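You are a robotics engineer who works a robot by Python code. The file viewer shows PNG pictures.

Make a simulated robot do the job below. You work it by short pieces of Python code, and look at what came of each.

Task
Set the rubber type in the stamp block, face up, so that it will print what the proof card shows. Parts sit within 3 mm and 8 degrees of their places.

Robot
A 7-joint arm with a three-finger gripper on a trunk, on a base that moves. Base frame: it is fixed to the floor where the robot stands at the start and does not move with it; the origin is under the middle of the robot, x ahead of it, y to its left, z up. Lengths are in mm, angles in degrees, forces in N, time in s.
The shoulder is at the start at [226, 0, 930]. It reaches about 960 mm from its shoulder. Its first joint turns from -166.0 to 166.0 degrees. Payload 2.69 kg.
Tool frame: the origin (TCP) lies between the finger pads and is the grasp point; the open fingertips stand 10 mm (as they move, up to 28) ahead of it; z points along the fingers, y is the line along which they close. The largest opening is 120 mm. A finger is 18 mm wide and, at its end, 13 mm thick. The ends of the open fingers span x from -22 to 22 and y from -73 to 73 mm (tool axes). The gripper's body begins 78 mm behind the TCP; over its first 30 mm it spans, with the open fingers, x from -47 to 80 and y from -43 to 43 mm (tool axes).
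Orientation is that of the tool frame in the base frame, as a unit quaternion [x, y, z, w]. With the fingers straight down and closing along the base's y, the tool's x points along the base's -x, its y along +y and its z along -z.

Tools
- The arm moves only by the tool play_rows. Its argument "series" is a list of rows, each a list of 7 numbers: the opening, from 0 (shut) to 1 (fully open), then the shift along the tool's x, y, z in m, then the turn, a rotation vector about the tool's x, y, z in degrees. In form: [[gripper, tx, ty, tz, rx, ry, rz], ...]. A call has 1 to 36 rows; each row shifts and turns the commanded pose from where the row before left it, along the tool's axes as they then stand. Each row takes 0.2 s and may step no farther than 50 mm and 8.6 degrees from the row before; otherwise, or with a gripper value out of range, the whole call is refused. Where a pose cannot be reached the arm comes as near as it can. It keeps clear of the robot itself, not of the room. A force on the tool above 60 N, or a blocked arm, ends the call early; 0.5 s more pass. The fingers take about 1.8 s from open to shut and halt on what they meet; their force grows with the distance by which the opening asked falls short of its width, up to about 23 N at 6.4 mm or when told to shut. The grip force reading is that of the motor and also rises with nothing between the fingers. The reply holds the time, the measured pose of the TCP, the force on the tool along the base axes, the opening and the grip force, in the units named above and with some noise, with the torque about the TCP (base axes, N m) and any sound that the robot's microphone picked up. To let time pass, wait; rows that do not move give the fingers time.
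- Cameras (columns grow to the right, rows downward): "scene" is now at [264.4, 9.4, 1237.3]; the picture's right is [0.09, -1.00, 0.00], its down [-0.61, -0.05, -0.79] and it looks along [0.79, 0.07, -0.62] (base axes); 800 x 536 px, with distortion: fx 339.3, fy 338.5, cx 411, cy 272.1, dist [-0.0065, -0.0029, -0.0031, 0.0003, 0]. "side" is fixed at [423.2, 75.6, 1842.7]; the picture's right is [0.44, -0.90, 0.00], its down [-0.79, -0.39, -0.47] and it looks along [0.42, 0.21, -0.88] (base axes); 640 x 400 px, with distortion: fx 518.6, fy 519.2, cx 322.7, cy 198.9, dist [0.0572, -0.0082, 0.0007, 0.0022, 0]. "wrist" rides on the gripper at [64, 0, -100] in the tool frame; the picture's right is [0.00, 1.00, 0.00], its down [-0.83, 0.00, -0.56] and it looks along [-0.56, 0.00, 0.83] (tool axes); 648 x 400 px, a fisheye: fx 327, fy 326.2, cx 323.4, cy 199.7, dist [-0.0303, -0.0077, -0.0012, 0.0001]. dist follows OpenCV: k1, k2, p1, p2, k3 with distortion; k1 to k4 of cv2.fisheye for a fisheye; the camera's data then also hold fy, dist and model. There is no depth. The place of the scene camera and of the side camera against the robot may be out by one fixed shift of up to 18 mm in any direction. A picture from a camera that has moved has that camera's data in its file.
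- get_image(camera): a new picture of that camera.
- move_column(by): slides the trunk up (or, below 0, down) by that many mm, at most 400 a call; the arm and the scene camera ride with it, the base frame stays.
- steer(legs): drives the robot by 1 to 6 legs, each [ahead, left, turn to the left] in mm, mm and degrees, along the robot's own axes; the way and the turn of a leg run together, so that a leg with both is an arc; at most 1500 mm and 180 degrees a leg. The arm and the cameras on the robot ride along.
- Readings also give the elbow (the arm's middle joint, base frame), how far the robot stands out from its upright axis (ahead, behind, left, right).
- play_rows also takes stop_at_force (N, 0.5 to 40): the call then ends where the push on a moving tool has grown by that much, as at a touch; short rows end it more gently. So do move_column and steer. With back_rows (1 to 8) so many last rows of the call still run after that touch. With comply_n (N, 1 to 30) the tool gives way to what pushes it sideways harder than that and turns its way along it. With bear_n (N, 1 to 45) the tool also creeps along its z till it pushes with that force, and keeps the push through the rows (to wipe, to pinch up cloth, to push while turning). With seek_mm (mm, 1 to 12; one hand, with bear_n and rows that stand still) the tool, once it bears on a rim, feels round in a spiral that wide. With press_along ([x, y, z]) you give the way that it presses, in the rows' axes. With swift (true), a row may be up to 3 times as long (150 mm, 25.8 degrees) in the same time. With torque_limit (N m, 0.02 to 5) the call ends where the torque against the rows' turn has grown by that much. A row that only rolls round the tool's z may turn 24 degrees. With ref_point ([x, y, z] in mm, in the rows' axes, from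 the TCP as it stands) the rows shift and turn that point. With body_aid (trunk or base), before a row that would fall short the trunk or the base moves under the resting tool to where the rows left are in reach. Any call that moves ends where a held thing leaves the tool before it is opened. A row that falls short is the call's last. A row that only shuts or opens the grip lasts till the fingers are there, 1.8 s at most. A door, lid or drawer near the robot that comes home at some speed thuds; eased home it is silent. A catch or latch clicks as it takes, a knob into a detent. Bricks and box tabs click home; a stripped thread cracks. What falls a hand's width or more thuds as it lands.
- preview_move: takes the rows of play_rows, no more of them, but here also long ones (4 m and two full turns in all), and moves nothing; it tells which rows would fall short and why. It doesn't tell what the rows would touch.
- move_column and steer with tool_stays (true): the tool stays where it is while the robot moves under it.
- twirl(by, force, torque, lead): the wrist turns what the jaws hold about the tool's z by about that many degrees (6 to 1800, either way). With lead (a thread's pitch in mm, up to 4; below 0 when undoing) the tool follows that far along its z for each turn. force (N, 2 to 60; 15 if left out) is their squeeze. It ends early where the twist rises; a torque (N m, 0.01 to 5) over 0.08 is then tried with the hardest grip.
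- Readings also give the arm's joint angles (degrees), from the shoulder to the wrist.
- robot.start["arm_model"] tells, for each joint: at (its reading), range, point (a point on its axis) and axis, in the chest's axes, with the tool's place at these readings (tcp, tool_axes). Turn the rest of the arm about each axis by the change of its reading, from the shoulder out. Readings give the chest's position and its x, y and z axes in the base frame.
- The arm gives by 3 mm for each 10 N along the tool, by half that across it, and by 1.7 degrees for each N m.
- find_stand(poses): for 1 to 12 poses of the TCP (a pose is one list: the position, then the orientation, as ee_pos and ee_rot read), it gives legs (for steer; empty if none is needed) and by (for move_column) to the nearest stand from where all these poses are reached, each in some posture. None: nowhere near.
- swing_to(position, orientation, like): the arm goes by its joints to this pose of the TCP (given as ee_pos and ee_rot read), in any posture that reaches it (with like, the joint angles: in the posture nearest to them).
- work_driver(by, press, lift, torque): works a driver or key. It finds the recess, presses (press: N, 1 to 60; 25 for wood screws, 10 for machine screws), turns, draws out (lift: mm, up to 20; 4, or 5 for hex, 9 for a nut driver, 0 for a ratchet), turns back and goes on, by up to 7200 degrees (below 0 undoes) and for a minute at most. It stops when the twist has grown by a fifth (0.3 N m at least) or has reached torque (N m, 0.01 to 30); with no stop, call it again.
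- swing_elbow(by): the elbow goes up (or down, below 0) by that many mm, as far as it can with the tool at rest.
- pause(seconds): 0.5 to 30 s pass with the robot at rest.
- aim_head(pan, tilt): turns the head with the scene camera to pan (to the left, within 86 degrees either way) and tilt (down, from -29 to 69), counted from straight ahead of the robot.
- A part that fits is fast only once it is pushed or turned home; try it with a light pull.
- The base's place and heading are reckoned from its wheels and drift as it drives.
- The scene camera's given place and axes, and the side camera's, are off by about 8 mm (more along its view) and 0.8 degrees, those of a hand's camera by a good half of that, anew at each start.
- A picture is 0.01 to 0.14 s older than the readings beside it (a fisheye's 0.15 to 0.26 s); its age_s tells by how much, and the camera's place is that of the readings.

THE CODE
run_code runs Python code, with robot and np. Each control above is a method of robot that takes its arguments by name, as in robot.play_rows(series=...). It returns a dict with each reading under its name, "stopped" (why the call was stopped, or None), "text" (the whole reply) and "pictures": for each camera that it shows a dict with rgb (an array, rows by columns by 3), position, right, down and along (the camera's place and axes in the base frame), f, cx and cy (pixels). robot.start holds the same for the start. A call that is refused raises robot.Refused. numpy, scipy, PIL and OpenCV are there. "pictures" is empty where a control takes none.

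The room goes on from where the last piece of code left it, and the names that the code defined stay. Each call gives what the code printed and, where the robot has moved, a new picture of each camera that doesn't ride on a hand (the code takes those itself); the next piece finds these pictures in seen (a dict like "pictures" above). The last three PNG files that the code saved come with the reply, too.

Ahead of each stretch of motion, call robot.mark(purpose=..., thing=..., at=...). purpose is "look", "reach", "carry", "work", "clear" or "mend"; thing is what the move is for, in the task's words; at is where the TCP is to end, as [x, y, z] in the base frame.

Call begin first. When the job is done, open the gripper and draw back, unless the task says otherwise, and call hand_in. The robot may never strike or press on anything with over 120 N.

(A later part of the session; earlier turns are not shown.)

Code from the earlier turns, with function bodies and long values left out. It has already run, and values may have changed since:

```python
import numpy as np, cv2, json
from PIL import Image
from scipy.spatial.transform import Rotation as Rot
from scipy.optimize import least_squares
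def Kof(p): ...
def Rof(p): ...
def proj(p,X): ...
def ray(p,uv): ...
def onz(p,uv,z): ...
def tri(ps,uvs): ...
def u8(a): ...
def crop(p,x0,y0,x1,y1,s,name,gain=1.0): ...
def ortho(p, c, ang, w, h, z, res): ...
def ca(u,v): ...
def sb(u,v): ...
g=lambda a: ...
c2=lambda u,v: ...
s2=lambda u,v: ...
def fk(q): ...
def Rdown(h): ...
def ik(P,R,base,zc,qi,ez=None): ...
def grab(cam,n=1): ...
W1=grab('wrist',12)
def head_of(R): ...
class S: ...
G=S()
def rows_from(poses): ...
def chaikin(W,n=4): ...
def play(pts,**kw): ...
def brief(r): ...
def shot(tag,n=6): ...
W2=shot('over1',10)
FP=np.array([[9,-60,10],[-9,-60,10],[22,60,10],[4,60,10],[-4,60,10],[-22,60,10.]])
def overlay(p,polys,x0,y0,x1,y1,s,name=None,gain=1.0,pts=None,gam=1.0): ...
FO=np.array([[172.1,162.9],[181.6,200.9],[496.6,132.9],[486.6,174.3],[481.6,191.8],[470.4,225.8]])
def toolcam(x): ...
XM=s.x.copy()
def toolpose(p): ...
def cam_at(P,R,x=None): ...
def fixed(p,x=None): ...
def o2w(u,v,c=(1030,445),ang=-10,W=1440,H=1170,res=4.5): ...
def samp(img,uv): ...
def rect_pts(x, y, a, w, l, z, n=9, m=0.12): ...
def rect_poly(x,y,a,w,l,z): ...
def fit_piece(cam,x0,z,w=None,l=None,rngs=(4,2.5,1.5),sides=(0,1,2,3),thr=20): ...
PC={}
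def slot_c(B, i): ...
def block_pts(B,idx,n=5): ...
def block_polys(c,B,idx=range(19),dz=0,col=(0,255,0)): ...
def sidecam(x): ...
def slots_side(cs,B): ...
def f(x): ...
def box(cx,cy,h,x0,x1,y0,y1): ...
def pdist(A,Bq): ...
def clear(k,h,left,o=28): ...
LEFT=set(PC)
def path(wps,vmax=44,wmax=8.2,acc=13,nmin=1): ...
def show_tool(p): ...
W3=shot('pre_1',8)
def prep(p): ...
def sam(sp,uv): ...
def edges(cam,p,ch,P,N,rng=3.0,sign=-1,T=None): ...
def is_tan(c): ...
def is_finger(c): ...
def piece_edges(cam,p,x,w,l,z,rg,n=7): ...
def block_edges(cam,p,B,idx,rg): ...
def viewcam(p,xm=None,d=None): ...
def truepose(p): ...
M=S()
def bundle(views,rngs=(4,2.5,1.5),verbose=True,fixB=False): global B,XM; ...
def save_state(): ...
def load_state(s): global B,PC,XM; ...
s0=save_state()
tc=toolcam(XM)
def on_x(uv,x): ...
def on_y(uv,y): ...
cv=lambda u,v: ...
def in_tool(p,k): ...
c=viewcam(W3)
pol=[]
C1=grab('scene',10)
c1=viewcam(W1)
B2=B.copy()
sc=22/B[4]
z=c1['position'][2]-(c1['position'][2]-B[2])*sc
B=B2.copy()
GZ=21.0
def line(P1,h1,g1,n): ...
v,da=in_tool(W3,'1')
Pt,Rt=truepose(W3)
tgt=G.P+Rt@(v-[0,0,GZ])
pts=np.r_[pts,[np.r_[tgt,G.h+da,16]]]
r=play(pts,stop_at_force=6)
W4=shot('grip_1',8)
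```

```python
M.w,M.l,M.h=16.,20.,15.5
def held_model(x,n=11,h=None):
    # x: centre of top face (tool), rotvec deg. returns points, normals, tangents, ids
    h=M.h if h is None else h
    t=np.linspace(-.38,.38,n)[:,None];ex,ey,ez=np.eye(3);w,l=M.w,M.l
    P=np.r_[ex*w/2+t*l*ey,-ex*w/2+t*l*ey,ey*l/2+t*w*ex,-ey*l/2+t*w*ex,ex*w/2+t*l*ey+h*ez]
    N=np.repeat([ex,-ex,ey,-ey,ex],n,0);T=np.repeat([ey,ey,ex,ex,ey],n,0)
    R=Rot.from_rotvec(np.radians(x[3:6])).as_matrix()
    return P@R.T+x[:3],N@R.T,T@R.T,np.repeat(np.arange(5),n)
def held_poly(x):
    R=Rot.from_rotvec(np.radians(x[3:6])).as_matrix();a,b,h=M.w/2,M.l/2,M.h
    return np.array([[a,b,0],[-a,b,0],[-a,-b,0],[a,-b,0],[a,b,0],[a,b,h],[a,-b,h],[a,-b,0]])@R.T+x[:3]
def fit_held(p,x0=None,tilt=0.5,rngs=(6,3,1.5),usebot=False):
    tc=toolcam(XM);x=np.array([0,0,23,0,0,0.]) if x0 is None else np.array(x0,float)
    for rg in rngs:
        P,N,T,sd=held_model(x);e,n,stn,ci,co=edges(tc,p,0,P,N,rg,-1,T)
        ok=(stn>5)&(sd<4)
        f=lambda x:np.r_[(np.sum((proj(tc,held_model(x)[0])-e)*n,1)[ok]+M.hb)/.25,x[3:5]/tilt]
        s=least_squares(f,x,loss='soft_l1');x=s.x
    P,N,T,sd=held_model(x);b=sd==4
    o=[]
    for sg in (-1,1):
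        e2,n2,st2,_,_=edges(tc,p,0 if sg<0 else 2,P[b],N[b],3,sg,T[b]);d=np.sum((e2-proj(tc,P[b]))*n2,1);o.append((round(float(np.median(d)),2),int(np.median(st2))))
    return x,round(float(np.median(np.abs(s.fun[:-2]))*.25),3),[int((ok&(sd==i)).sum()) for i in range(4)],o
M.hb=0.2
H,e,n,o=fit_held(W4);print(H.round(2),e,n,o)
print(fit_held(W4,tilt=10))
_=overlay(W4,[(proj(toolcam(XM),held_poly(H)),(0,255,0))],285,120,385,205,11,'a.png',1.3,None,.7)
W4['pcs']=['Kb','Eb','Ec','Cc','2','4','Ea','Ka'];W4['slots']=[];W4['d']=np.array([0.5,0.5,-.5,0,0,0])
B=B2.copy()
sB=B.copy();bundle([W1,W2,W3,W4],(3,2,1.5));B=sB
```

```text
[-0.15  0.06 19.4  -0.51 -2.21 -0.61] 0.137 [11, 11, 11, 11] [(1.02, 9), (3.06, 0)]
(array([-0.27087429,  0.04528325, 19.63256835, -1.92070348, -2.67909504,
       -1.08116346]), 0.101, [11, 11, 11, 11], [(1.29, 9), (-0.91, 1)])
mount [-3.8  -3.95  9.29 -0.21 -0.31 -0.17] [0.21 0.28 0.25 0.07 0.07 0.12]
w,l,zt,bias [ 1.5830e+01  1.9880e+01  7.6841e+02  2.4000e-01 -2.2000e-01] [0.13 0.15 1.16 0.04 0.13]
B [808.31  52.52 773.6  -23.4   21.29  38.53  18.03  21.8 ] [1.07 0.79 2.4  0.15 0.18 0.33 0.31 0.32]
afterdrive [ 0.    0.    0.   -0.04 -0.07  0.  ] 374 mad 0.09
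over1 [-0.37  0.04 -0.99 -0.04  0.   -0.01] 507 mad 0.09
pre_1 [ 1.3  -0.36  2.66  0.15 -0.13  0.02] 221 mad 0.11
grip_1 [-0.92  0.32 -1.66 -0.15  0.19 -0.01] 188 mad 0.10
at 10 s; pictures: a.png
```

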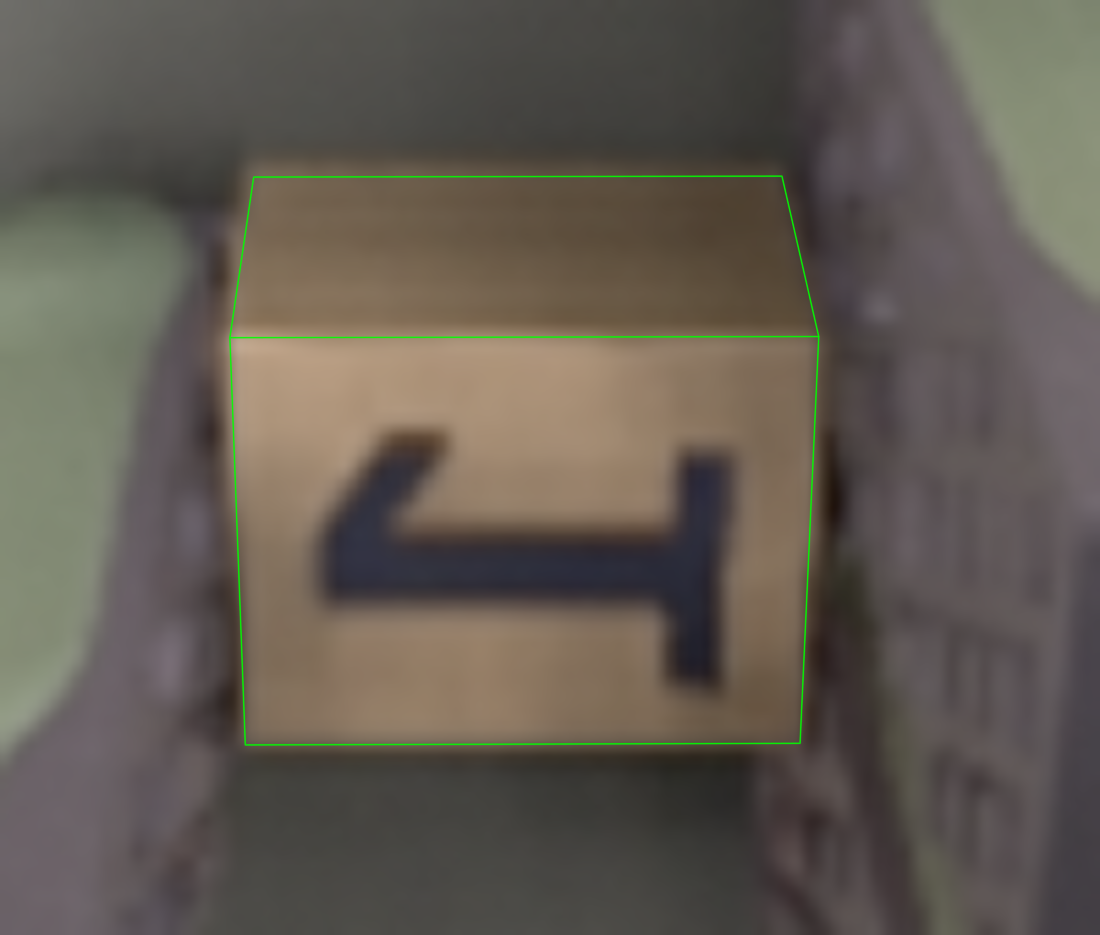

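```python
a_=robot.get_image(camera='wrist')['pictures']['wrist']['rgb'].astype(float);b_=robot.get_image(camera='wrist')['pictures']['wrist']['rgb'].astype(float)
print('repeat diff',np.abs(a_-b_).mean())
load_state(s0);XM=np.array([-3.6,-3.6,9.4,-.08,-.42,-.12]);B=B2.copy();M.w,M.l,M.h,M.hb,M.zt,M.bias=16.,20.,15.5,.2,767.5,.25
PC['4'][2]=265+(PC['4'][2]-85)
print(fit_held(W4,tilt=.01))
def still(pts,n=2): return np.r_[pts,np.repeat(pts[-1:],n,0)]
sx,sy=slot_c(B,12);hp=B[3]+180
robot.mark(purpose="carry",thing="rubber type 1",at=[float(sx),float(sy),795])
pts=still(path([[*G.P[:2],850,G.h,16],[sx,sy,865,hp,16],[sx,sy,822,hp,16]]));print(len(pts))
r=play(pts);brief(r)
W5=shot('hov_1',6);show_tool(W5);LEFT.discard('1')
c=viewcam(W5)
H,e,n,o=fit_held(W5,tilt=.01);print(H.round(2),e,n,o)
_=overlay(W5,block_polys(c,B)+[(proj(toolcam(XM),held_poly(H)),(255,0,0))],100,0,560,300,3.4,'a.png')
```

```text
repeat diff 1.1632690329218107
(array([ 3.88071235e-01,  1.54014218e-02,  1.84586176e+01, -8.05375519e-05,
       -9.95922598e-04, -5.79754913e-01]), 0.266, [11, 11, 11, 11], [(-0.29, 9), (1.87, 1)])
14
t 13.3 pos [833.7, 102.5, 823.5] h 156.74 tilt [-0.25 -0.03] F [-0.3, -0.2, -0.3] T [0.0, -0.02, -0.01] w 20.1 gf 13.0 q [-12.9, 106.1, 76.2, 126.3, 68.6, 91.2, 26.2] elb [783.4, 459.4, 1033.0] trunk [-507.0, 106.0]  
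    ['mean force: [-0.12, 0.42, -0.26]']
tool by camera [833.42 100.91 823.39] h 156.71 tilt [-0.28  0.01] | cmd [833.49 102.18 822.  ] 156.52
[-0.05 -0.09 19.07  0.   -0.   -0.76] 0.217 [4, 9, 9, 11] [(0.33, 20), (-1.44, 2)]
at 13 s; pictures: scene, side, a.png
```

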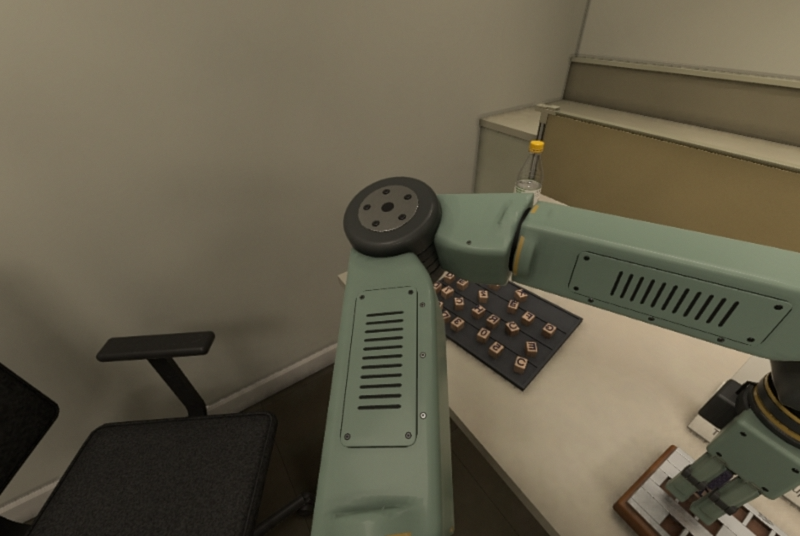

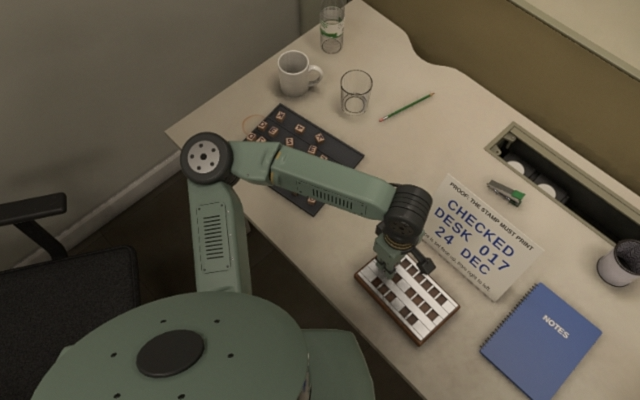

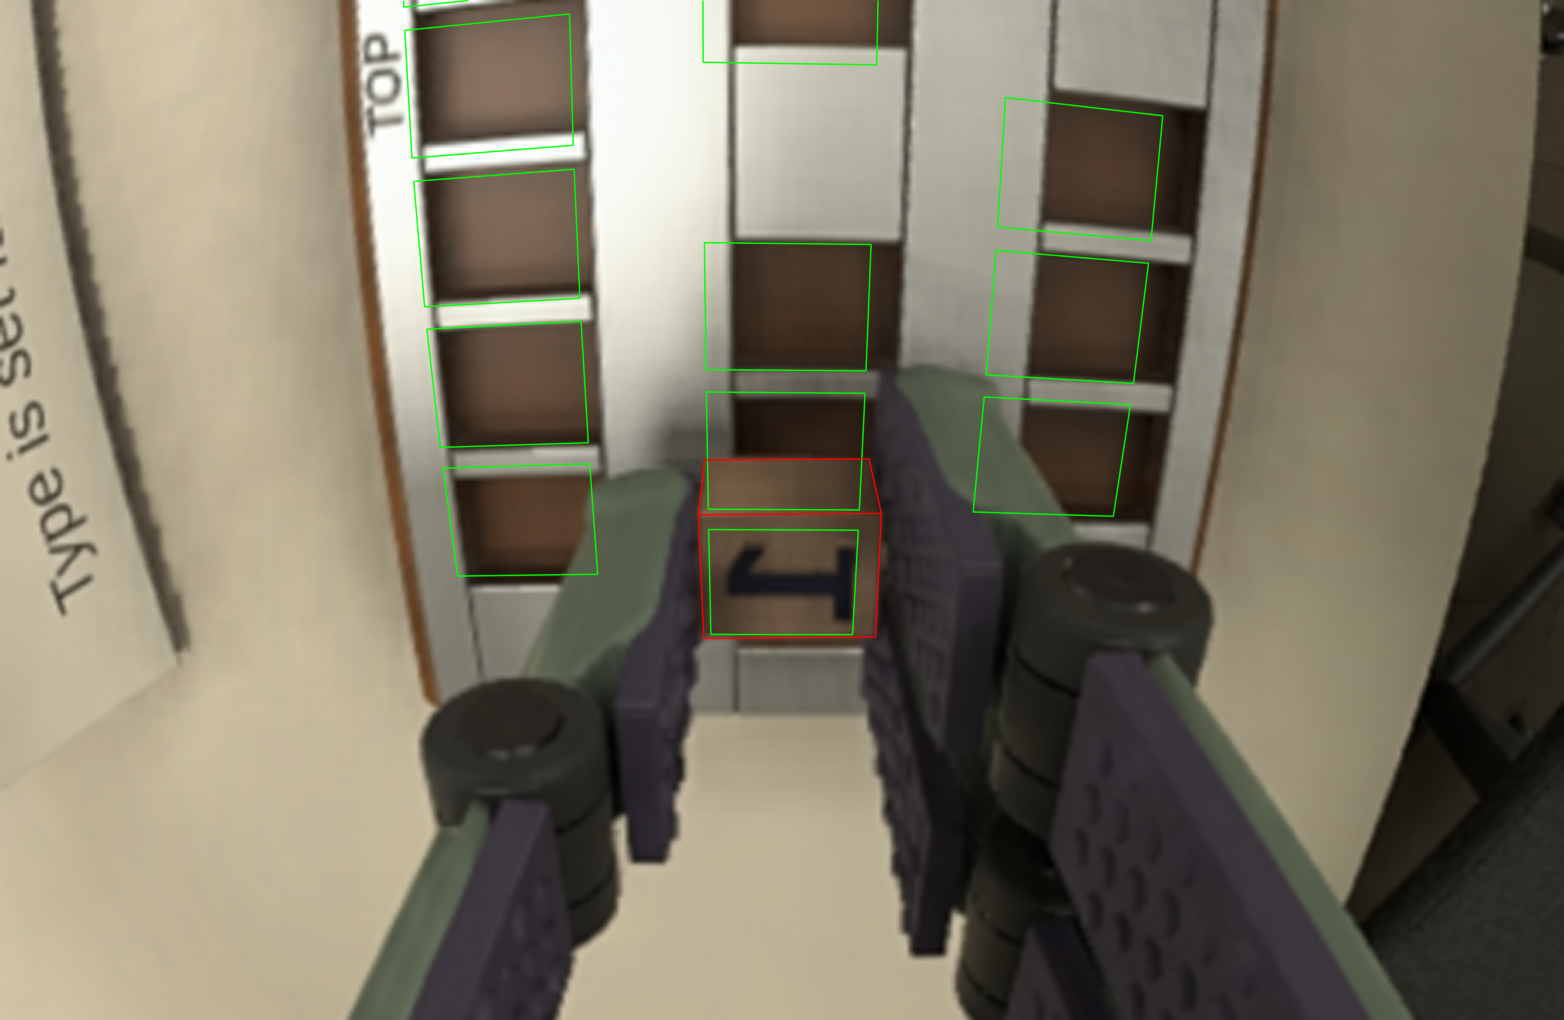

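```python
def fit_block(p,B0,idx,free=(0,1,2,3),tilt=0.1,rngs=(8,4,2,1.5),excl=None):
    B=B0.copy();fr=list(free);d=np.zeros(3);d0=p.get('d',np.zeros(6))*0
    mk=lambda t:viewcam(p,None,np.r_[0,0,0,t[0],t[1],0])
    t=np.zeros(2)
    for rg in rngs:
        c=mk(t);P,N,sd=block_pts(B,idx);e,n,stn,ci,co=edges(c,p,2,P,N,rg,+1)
        ok=(stn>8)&(co[:,2]>0.75*co[:,0])&(co.min(1)>55)&~is_finger(co)&~is_finger(ci)&(ci[:,0]>1.1*ci[:,2])
        uv=proj(c,P);ok&=~occl(uv)
        if excl is not None: ok&=~excl(c,P)
        def f(x):
            b=B.copy();b[fr]=x[2:];return np.r_[(np.sum((proj(mk(x[:2]),block_pts(b,idx)[0])-e)*n,1)[ok]+M.bb)/.25,x[:2]/tilt]
        s=least_squares(f,np.r_[t,B[fr]],loss='cauchy',f_scale=max(1,rg));B[fr]=s.x[2:];t=s.x[:2]
    p['d']=np.r_[0,0,0,t,0];p['be']=e[ok]
    return B,t,round(float(np.median(np.abs(s.fun[:-2]))*.25),3),[int((ok&(sd==i)).sum()) for i in range(4)]
OCC=np.array([[585,465],[690,455],[870,450],[872,360],[935,355],[1000,375],[1085,540],[1215,560],[1225,700],[1420,1020],[1420,1400],[200,1400],[340,1020],[420,720],[515,660]])/3.4+[100,0]
from matplotlib.path import Path as MPath
def occl(uv): return MPath(OCC).contains_points(uv)
M.bb=-0.2
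Bi=B.copy();Bi[:2]+=4.2*np.array([np.cos(np.radians(156.5)),np.sin(np.radians(156.5))]);Bi[2]=769
for tl in (0.1,3):
    Bf,t,e,n=fit_block(W5,Bi,range(19),free=(0,1,2,3,5,6,7),tilt=tl);print(Bf.round(2),t.round(2),e,n)
Bf,t,e,n=fit_block(W5,Bi,range(19),free=(0,1,2,3,5,6,7),tilt=.1)
c=viewcam(W5)
_=overlay(W5,block_polys(c,Bf)+block_polys(c,Bf,dz=-6,col=(255,255,0)),200,0,480,200,5.4,'a.png',pts=W5['be'],gam=.7)
```

```text
Traceback (most recent call last):
  File "code24", line 17, in <module>
    from matplotlib.path import Path as MPath
ModuleNotFoundError: No module named 'matplotlib'
at 13 s; pictures: none, as the robot has not moved
```

```python
def inpoly(poly,uv):
    pl=np.asarray(poly,np.float32).reshape(-1,1,2);return np.array([cv2.pointPolygonTest(pl,(float(u),float(v)),False)>=0 for u,v in uv])
def occl(uv): return inpoly(OCC,uv)
M.bb=-0.2
Bi=B.copy();Bi[:2]+=4.2*np.array([np.cos(np.radians(156.5)),np.sin(np.radians(156.5))]);Bi[2]=769
for tl in (0.1,3):
    Bf,t,e,n=fit_block(W5,Bi,range(19),free=(0,1,2,3,5,6,7),tilt=tl);print(Bf.round(2),t.round(2),e,n)
Bf,t,e,n=fit_block(W5,Bi,range(19),free=(0,1,2,3,5,6,7),tilt=.1)
c=viewcam(W5)
_=overlay(W5,block_polys(c,Bf)+block_polys(c,Bf,dz=-6,col=(255,255,0)),200,0,480,200,5.4,'a.png',pts=W5['be'],gam=.7)
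```

```text
[807.4   51.   771.94 -23.38  22.    39.95  18.42  22.69] [-0.05 -0.  ] 0.16 [38, 39, 36, 40]
[807.38  50.9  771.94 -23.38  22.    39.97  18.41  22.7 ] [-0.17  0.02] 0.157 [38, 39, 36, 40]
at 13 s; pictures: a.png
```

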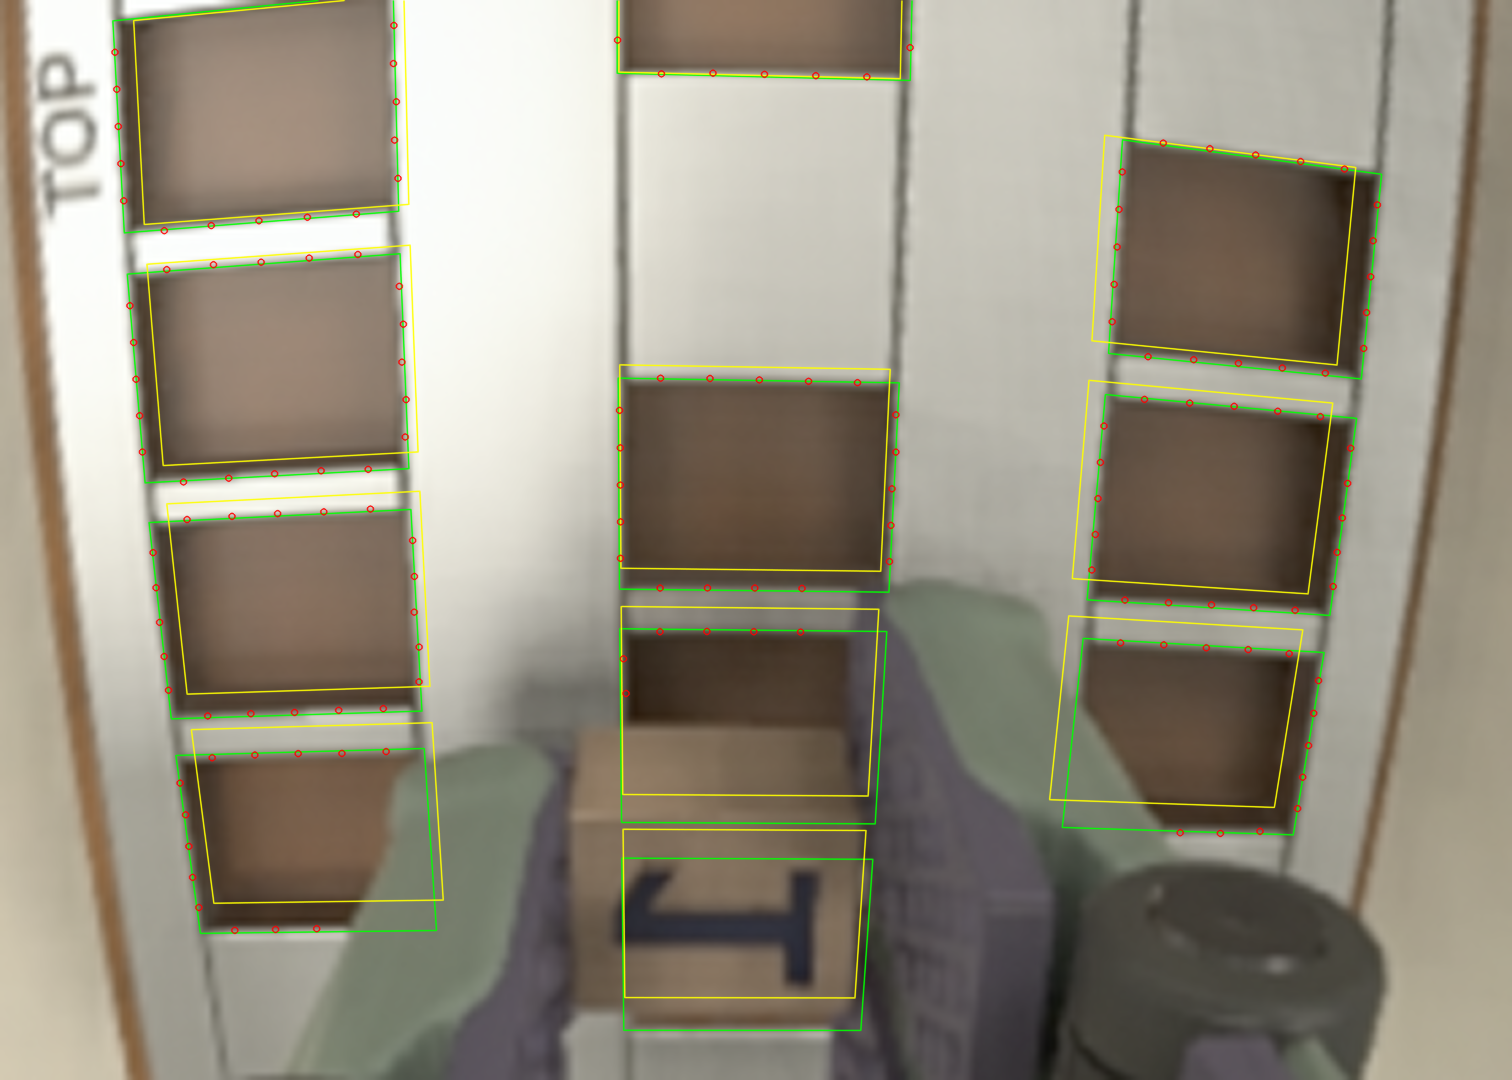

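```python
Bi=Bf.copy();c=viewcam(W5);sc=21/22;z=c['position'][2]-(c['position'][2]-Bf[2])*sc
Bi[:3]=onz(c,proj(c,np.r_[slot_c(Bf,11),Bf[2]]),z)[0];Bi[4:]*=sc;Bi[:2]+=Bi[:2]-slot_c(Bi,11);Bi[4:6]=21,38
B,t,e,n=fit_block(W5,Bi,range(19),free=(0,1,2,3,6,7),rngs=(3,2,1.5));print(B.round(2),t,e,n)
def slot_in_tool(p,B,i):
    P,R=truepose(p);return R.T@(np.r_[slot_c(B,i),B[2]]-P),((B[3]-head_of(R))+90)%180-90
v,da=slot_in_tool(W5,B,12);print(v,da,H)
Pt,Rt=truepose(W5)
bot=H[:3]+[0,0,M.h]
dW=Rt@(v-bot);print(dW)
tgt=G.P+dW+[0,0,3]
pts=line(tgt,G.h+da-0.4,16,4);pts[:,:2]=G.P[:2]+np.array([.3,.75,1,1])[:,None]*(tgt-G.P)[:2]
robot.mark(purpose="carry",thing="rubber type 1",at=[float(a) for a in tgt-[0,0,9]])
r=play(still(pts));brief(r)
W6=shot('low_1',6);show_tool(W6)
B6,t,e,n=fit_block(W6,B,range(19),free=(0,1,2,3));print(B6.round(2),t,e,n);print(slot_in_tool(W6,B6,12))
H6,e,n,o=fit_held(W6,H,tilt=.01,rngs=(2,1.5));print(H6.round(2),e,n,o)
c=viewcam(W6)
a=overlay(W6,block_polys(c,B6)+[(proj(toolcam(XM),held_poly(H)),(255,0,0))],270,60,400,210,6,gam=.6)
b=overlay(W6,[],270,60,400,210,6,gam=.6);Image.fromarray(np.hstack([a,b])).save('a.png')
```

```text
[807.67  50.61 778.83 -23.4   21.    38.    17.57  21.59] [-0.01500251 -0.03825988] 0.163 [38, 39, 35, 40]
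[ 3.80702411  3.49347396 44.58578286] -0.10470088654102483 [-5.38143463e-02 -9.03741947e-02  1.90714544e+01  4.44747958e-05
 -5.48478071e-04 -7.64372948e-01]
[-4.86040622 -2.12927126 -9.99397176]
t 14.6 pos [828.9, 98.8, 817.0] h 156.17 tilt [-0.32  0.07] F [0.4, -0.4, -0.5] T [-0.02, 0.01, 0.0] w 20.1 gf 12.9 q [-12.5, 105.8, 76.9, 127.2, 69.3, 90.5, 25.6] elb [783.5, 456.9, 1036.6] trunk [-507.0, 106.0]  
    ['mean force: [-0.11, 0.04, -0.01]']
tool by camera [827.38  98.44 816.18] h 156.21 tilt [-0.37  0.04] | cmd [828.63 100.05 815.01] 156.01
[806.1   50.42 778.66 -23.41  21.    38.    17.57  21.59] [-0.05014729 -0.19065101] 0.152 [36, 41, 34, 39]
(array([-2.63358242e-02,  3.52637333e-01,  3.75247687e+01]), np.float64(0.3839377292686663))
[-0.05 -0.07 19.1  -0.   -0.   -0.57] 0.176 [5, 11, 11, 11] [(0.39, 27), (3.1, 0)]
at 15 s; pictures: scene, side, a.png
```

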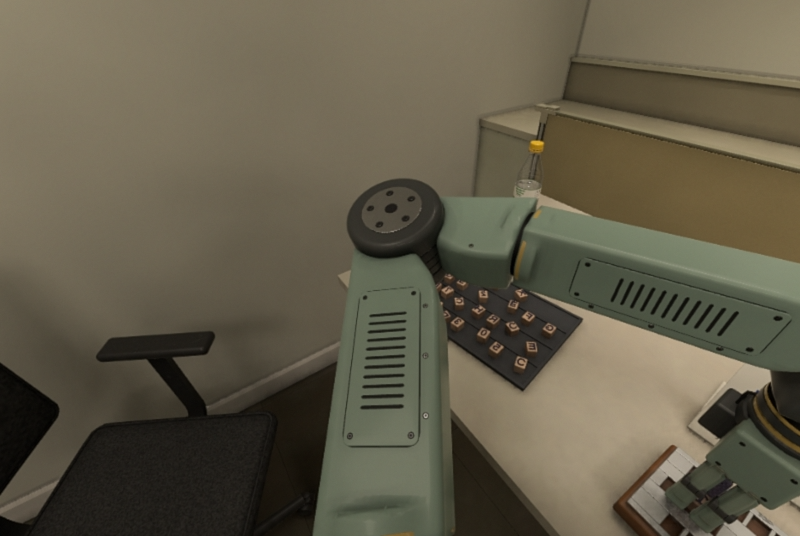

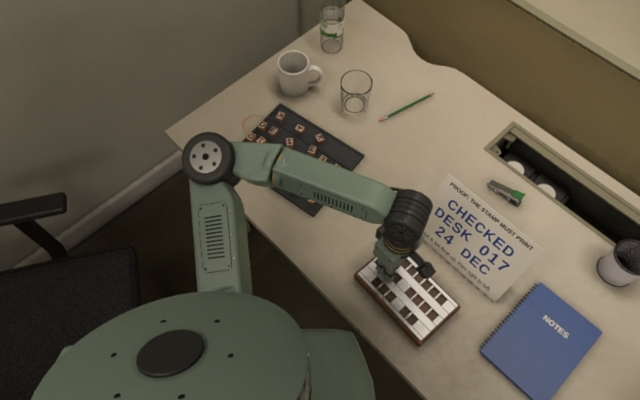

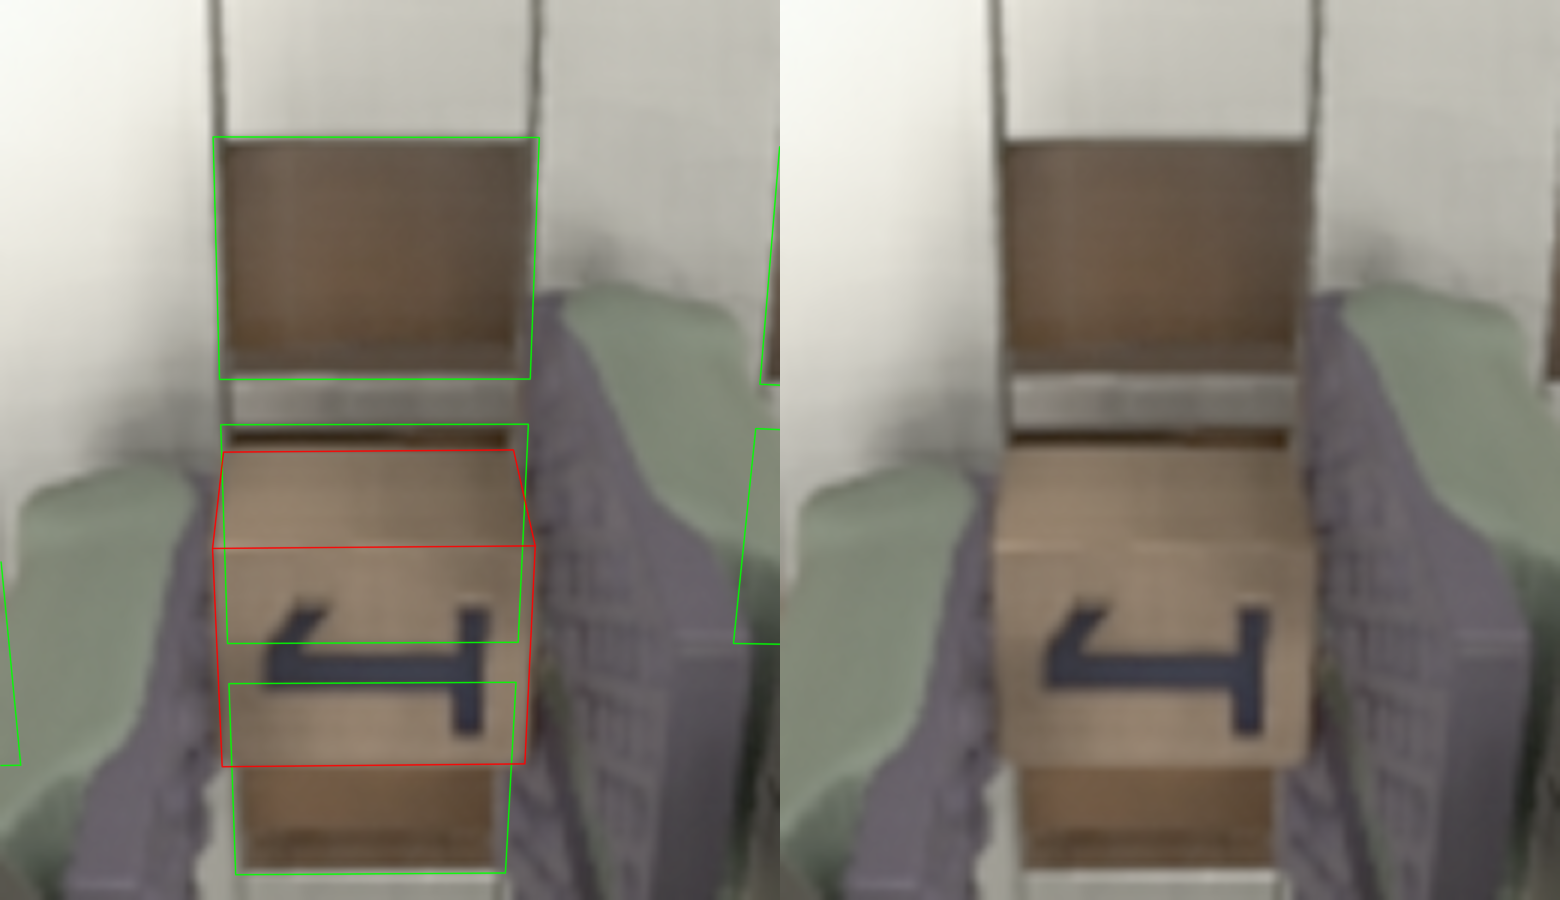

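```python
v,da=slot_in_tool(W6,B6,12);Pt,Rt=truepose(W6);dW=Rt@(v-(H6[:3]+[0,0,M.h]));print(dW)
P0=G.P+[dW[0],dW[1],0];zs=[1.2,3,5,6.8,8.2,9.2]
pts=np.array([np.r_[P0-[0,0,z],G.h+.2,16] for z in zs])
robot.mark(purpose="carry",thing="rubber type 1",at=[float(a) for a in pts[-1][:3]])
r=play(still(pts),stop_at_force=4);brief(r)
W7=shot('in_1',6);show_tool(W7)
B7,t,e,n=fit_block(W7,B6,range(19),free=(0,1,2,3));print(B7.round(2),t,e,n);print(slot_in_tool(W7,B7,12))
H7,e,n,o=fit_held(W7,H,tilt=.01,rngs=(2,1.5));print(H7.round(2),e,n,o)
c=viewcam(W7)
a=overlay(W7,block_polys(c,B7)+[(proj(toolcam(XM),held_poly(H7)),(255,0,0))],270,60,400,210,6,gam=.6)
b=overlay(W7,[],270,60,400,210,6,gam=.6);Image.fromarray(np.hstack([a,b])).save('a.png')
```

```text
[-0.40386595  0.14450105 -2.9191346 ]
t 16.2 pos [828.9, 99.4, 811.4] h 156.17 tilt [-0.32  0.07] F [0.5, 0.3, -0.1] T [0.02, -0.04, 0.0] w 20.1 gf 13.2 q [-12.4, 105.5, 77.6, 127.5, 69.9, 90.1, 25.5] elb [789.2, 457.4, 1032.4] trunk [-507.0, 106.0] STOP stopped in row 6: the force on the tool changed by as much as was asked; the commanded pose now lies on the row's line, as far along as the tool got
    ["stopped in row 6: the force on the tool changed by as much as was asked; the commanded pose now lies on the row's line, as far along as the tool got"]
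tool by camera [827.71  99.67 811.23] h 156.22 tilt [-0.28  0.06] | cmd [828.23 100.19 805.81] 156.21
[806.38  51.66 779.16 -23.43  21.    38.    17.57  21.59] [-0.09891624 -0.14262248] 0.164 [36, 39, 33, 39]
(array([-1.94528996e-02,  4.13837438e-01,  3.20783246e+01]), np.float64(0.34948492908168305))
[ 0.23 -0.07 18.69 -0.   -0.   -0.18] 0.211 [11, 11, 11, 11] [(-3.1, 0), (-0.35, 8)]
at 16 s; pictures: scene, side, a.png
```

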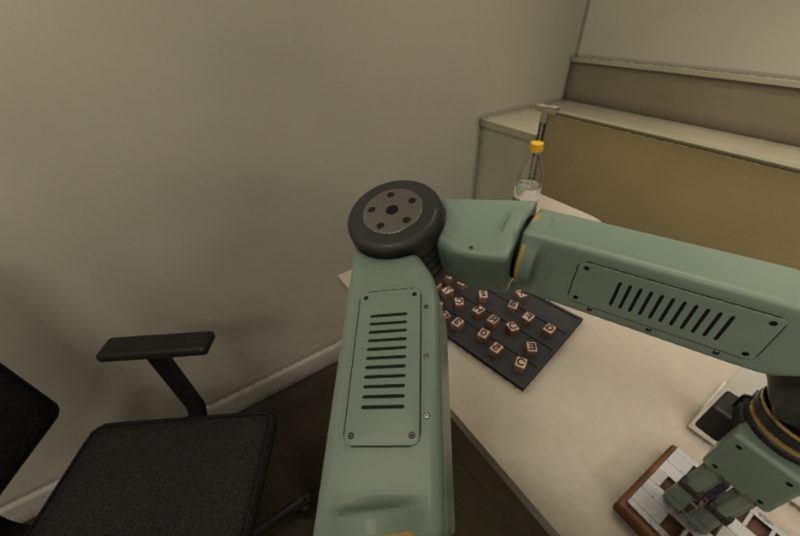

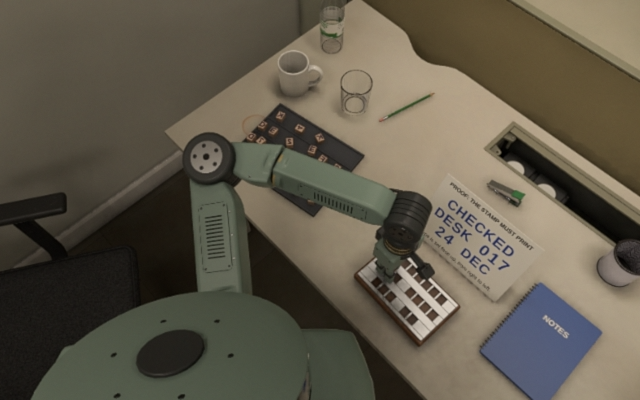

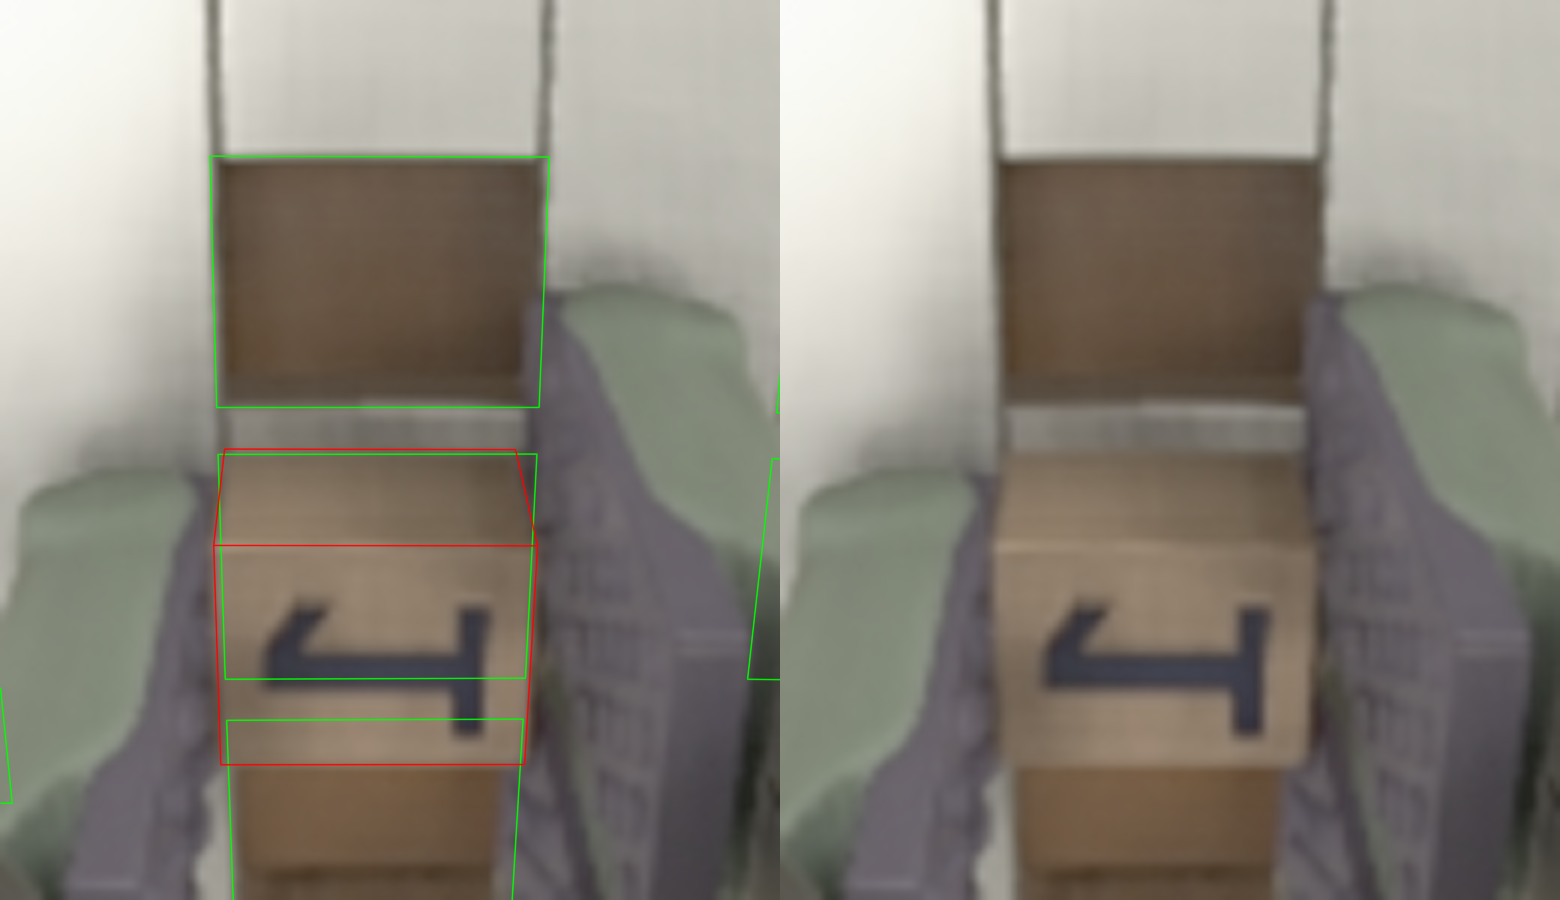

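```python
G.P[2]=809.6
Pt,Rt=truepose(W7);dW=Rt@np.array([-1.2,0.6,0]);P0=G.P+dW;P0[2]=G.P[2]
pts=np.array([np.r_[G.P+dW*.6+[0,0,.4],G.h,16],np.r_[P0+[0,0,.4],G.h,16]]+[np.r_[P0-[0,0,z],G.h,16] for z in (.8,2.4,4,5.2,6.2)])
robot.mark(purpose="mend",thing="rubber type 1",at=[float(a) for a in pts[-1][:3]])
r=play(still(pts),stop_at_force=4);brief(r)
W8=shot('in_1b',6);show_tool(W8)
B8,t,e,n=fit_block(W8,B7,range(19),free=(0,1,2,3));print(B8.round(2),t,e,n);print(slot_in_tool(W8,B8,12))
H8,e,n,o=fit_held(W8,H,tilt=.01,rngs=(2,1.5));print(H8.round(2),e,n,o)
c=viewcam(W8)
a=overlay(W8,block_polys(c,B8)+[(proj(toolcam(XM),held_poly(H8)),(255,0,0))],270,60,400,210,6,gam=.6)
b=overlay(W8,[],270,60,400,210,6,gam=.6);Image.fromarray(np.hstack([a,b])).save('a.png')
```

```text
t 17.9 pos [827.5, 99.8, 809.5] h 156.17 tilt [-0.32  0.07] F [0.8, 0.5, 0.4] T [0.01, -0.07, 0.01] w 20.1 gf 13.5 q [-12.6, 105.5, 77.7, 127.7, 70.0, 90.1, 25.5] elb [786.8, 458.9, 1030.9] trunk [-507.0, 106.0] STOP stopped in row 6: the force on the tool changed by as much as was asked; the commanded pose now lies on the row's line, as far along as the tool got
    ["stopped in row 6: the force on the tool changed by as much as was asked; the commanded pose now lies on the row's line, as far along as the tool got"]
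tool by camera [827.14 100.35 810.2 ] h 156.33 tilt [-0.37 -0.04] | cmd [828.16 101.53 803.4 ] 156.21
[806.29  51.24 779.18 -23.32  21.    38.    17.57  21.59] [-0.03777413 -0.25738522] 0.187 [36, 39, 33, 38]
(array([ 0.79008128, -0.33961452, 31.01666576]), np.float64(0.3465966823171698))
[-0.22 -0.04 19.28 -0.   -0.   -0.71] 0.162 [9, 11, 11, 11] [(-1.24, 5), (0.53, 13)]
at 18 s; pictures: scene, side, a.png
```

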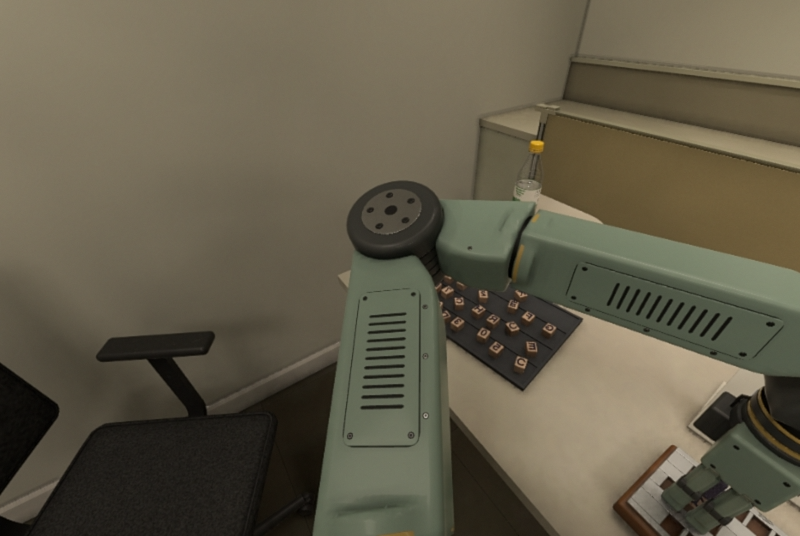

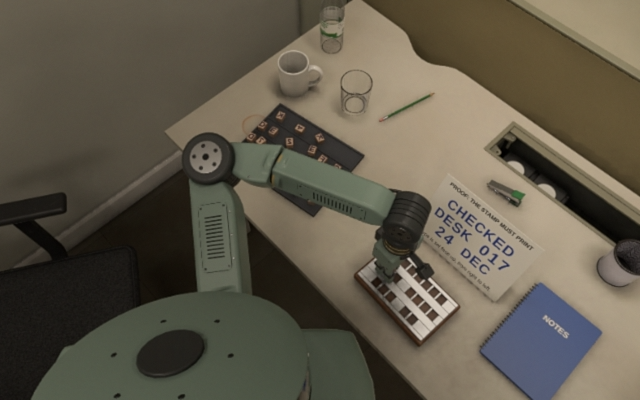

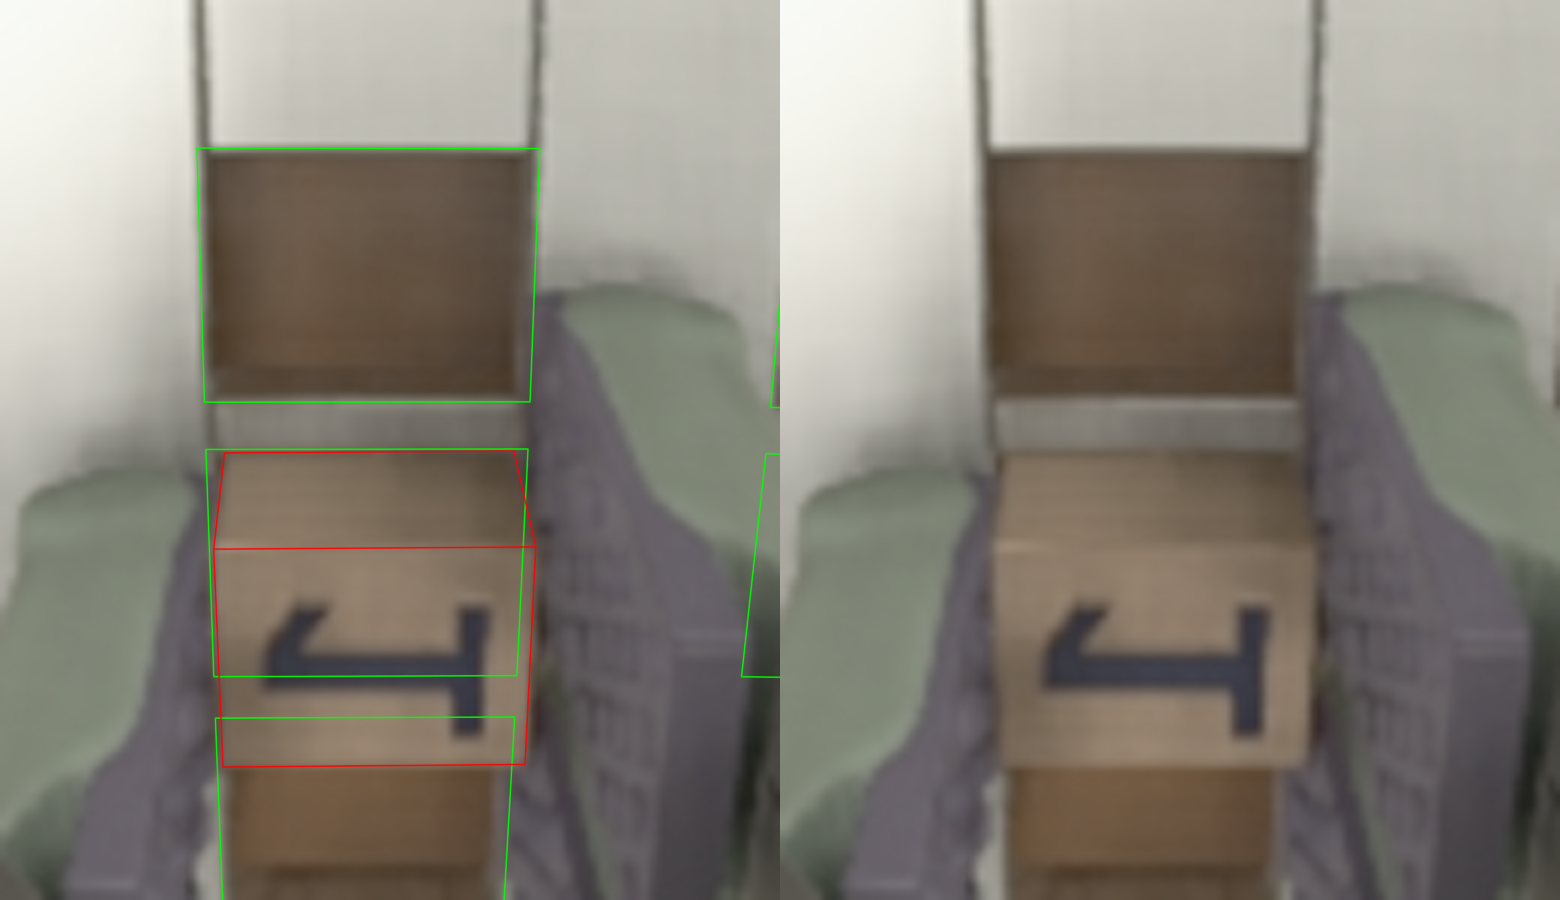

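```python
np.set_printoptions(linewidth=220,suppress=True)
tc=toolcam(XM)
print('rows',np.arange(120,142))
for p,Bp in ((W5,B),(W6,B6),(W7,B7),(W8,B8)):
    c=viewcam(p);e11=proj(c,rect_poly(*slot_c(Bp,11),Bp[3],Bp[6],Bp[7],Bp[2]));e12=proj(c,rect_poly(*slot_c(Bp,12),Bp[3],Bp[6],Bp[7],Bp[2]))
    print(p['tag'],'model edges',np.sort(e11[:4,1]).round(2),np.sort(e12[:4,1]).round(2))
    for ch in (0,2): print('   ',p['rgb'][120:142,314:326,ch].mean(1).round().astype(int))
    for ch in (0,2): print('  r',p['rgb'][120:142,340:350,ch].mean(1).round().astype(int))
ims=[overlay(p,[],295,112,370,158,10,gam=.8,gain=1.4) for p in (W5,W6,W7,W8)]
Image.fromarray(np.vstack([np.hstack(ims[:2]),np.hstack(ims[2:])])).save('a.png')
crop(W8,0,0,648,400,2.4,'w.png')
```

```text
rows [120 121 122 123 124 125 126 127 128 129 130 131 132 133 134 135 136 137 138 139 140 141]
hov_1 model edges [ 69.49  70.38 108.66 109.24] [116.04 116.57 151.97 152.25]
    [ 36  37  37  36  36  35  35  35  35  34  34  33  34  44  68  97 100 101 103 104 106 108]
    [22 22 22 22 21 20 19 19 19 19 18 17 15 22 39 62 61 60 61 62 63 64]
  r [38 41 41 41 43 43 44 46 46 46 47 48 46 46 54 74 78 77 77 77 78 79]
  r [17 20 20 20 21 21 22 23 23 24 24 25 23 21 27 44 46 45 45 45 45 46]
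low_1 model edges [ 82.32  82.42 122.68 122.74] [130.2  130.29 166.55 166.75]
    [43 47 75 95 91 83 79 77 78 78 65 41 20 27 55 85 89 90 92 92 93 96]
    [25 30 59 80 77 69 65 64 65 64 53 29  8 11 31 55 55 54 55 55 56 58]
  r [40 44 63 82 78 70 65 64 64 62 52 36 32 32 42 62 66 67 68 68 70 72]
  r [23 28 49 69 66 58 54 54 54 51 39 20 14 12 20 37 40 39 40 40 41 42]
in_1 model edges [ 85.52  85.67 127.41 127.43] [135.17 135.23 172.54 172.71]
    [52 50 46 43 44 44 50 63 80 82 79 76 75 76 76 73 71 74 78 80 82 86]
    [24 25 24 24 25 26 32 47 66 69 66 64 63 62 58 50 45 44 47 48 49 52]
  r [37 36 38 39 40 39 50 72 97 89 76 73 73 73 70 60 55 55 58 60 62 65]
  r [18 18 19 22 23 23 35 59 85 78 66 63 63 62 57 43 34 32 34 35 36 38]
in_1b model edges [ 84.18  84.26 126.48 126.53] [134.33 134.41 172.11 172.28]
    [51 44 41 41 41 46 66 85 84 85 85 84 82 79 73 63 71 79 82 82 84 86]
    [25 21 20 21 21 27 49 70 71 72 73 72 70 66 56 41 43 48 50 49 51 52]
  r [39 37 37 38 37 41 63 85 72 65 64 63 63 60 55 45 45 49 52 54 56 60]
  r [19 18 18 18 17 23 47 72 61 55 54 54 53 50 43 29 26 28 30 31 33 35]
at 18 s; pictures: a.png, w.png
```

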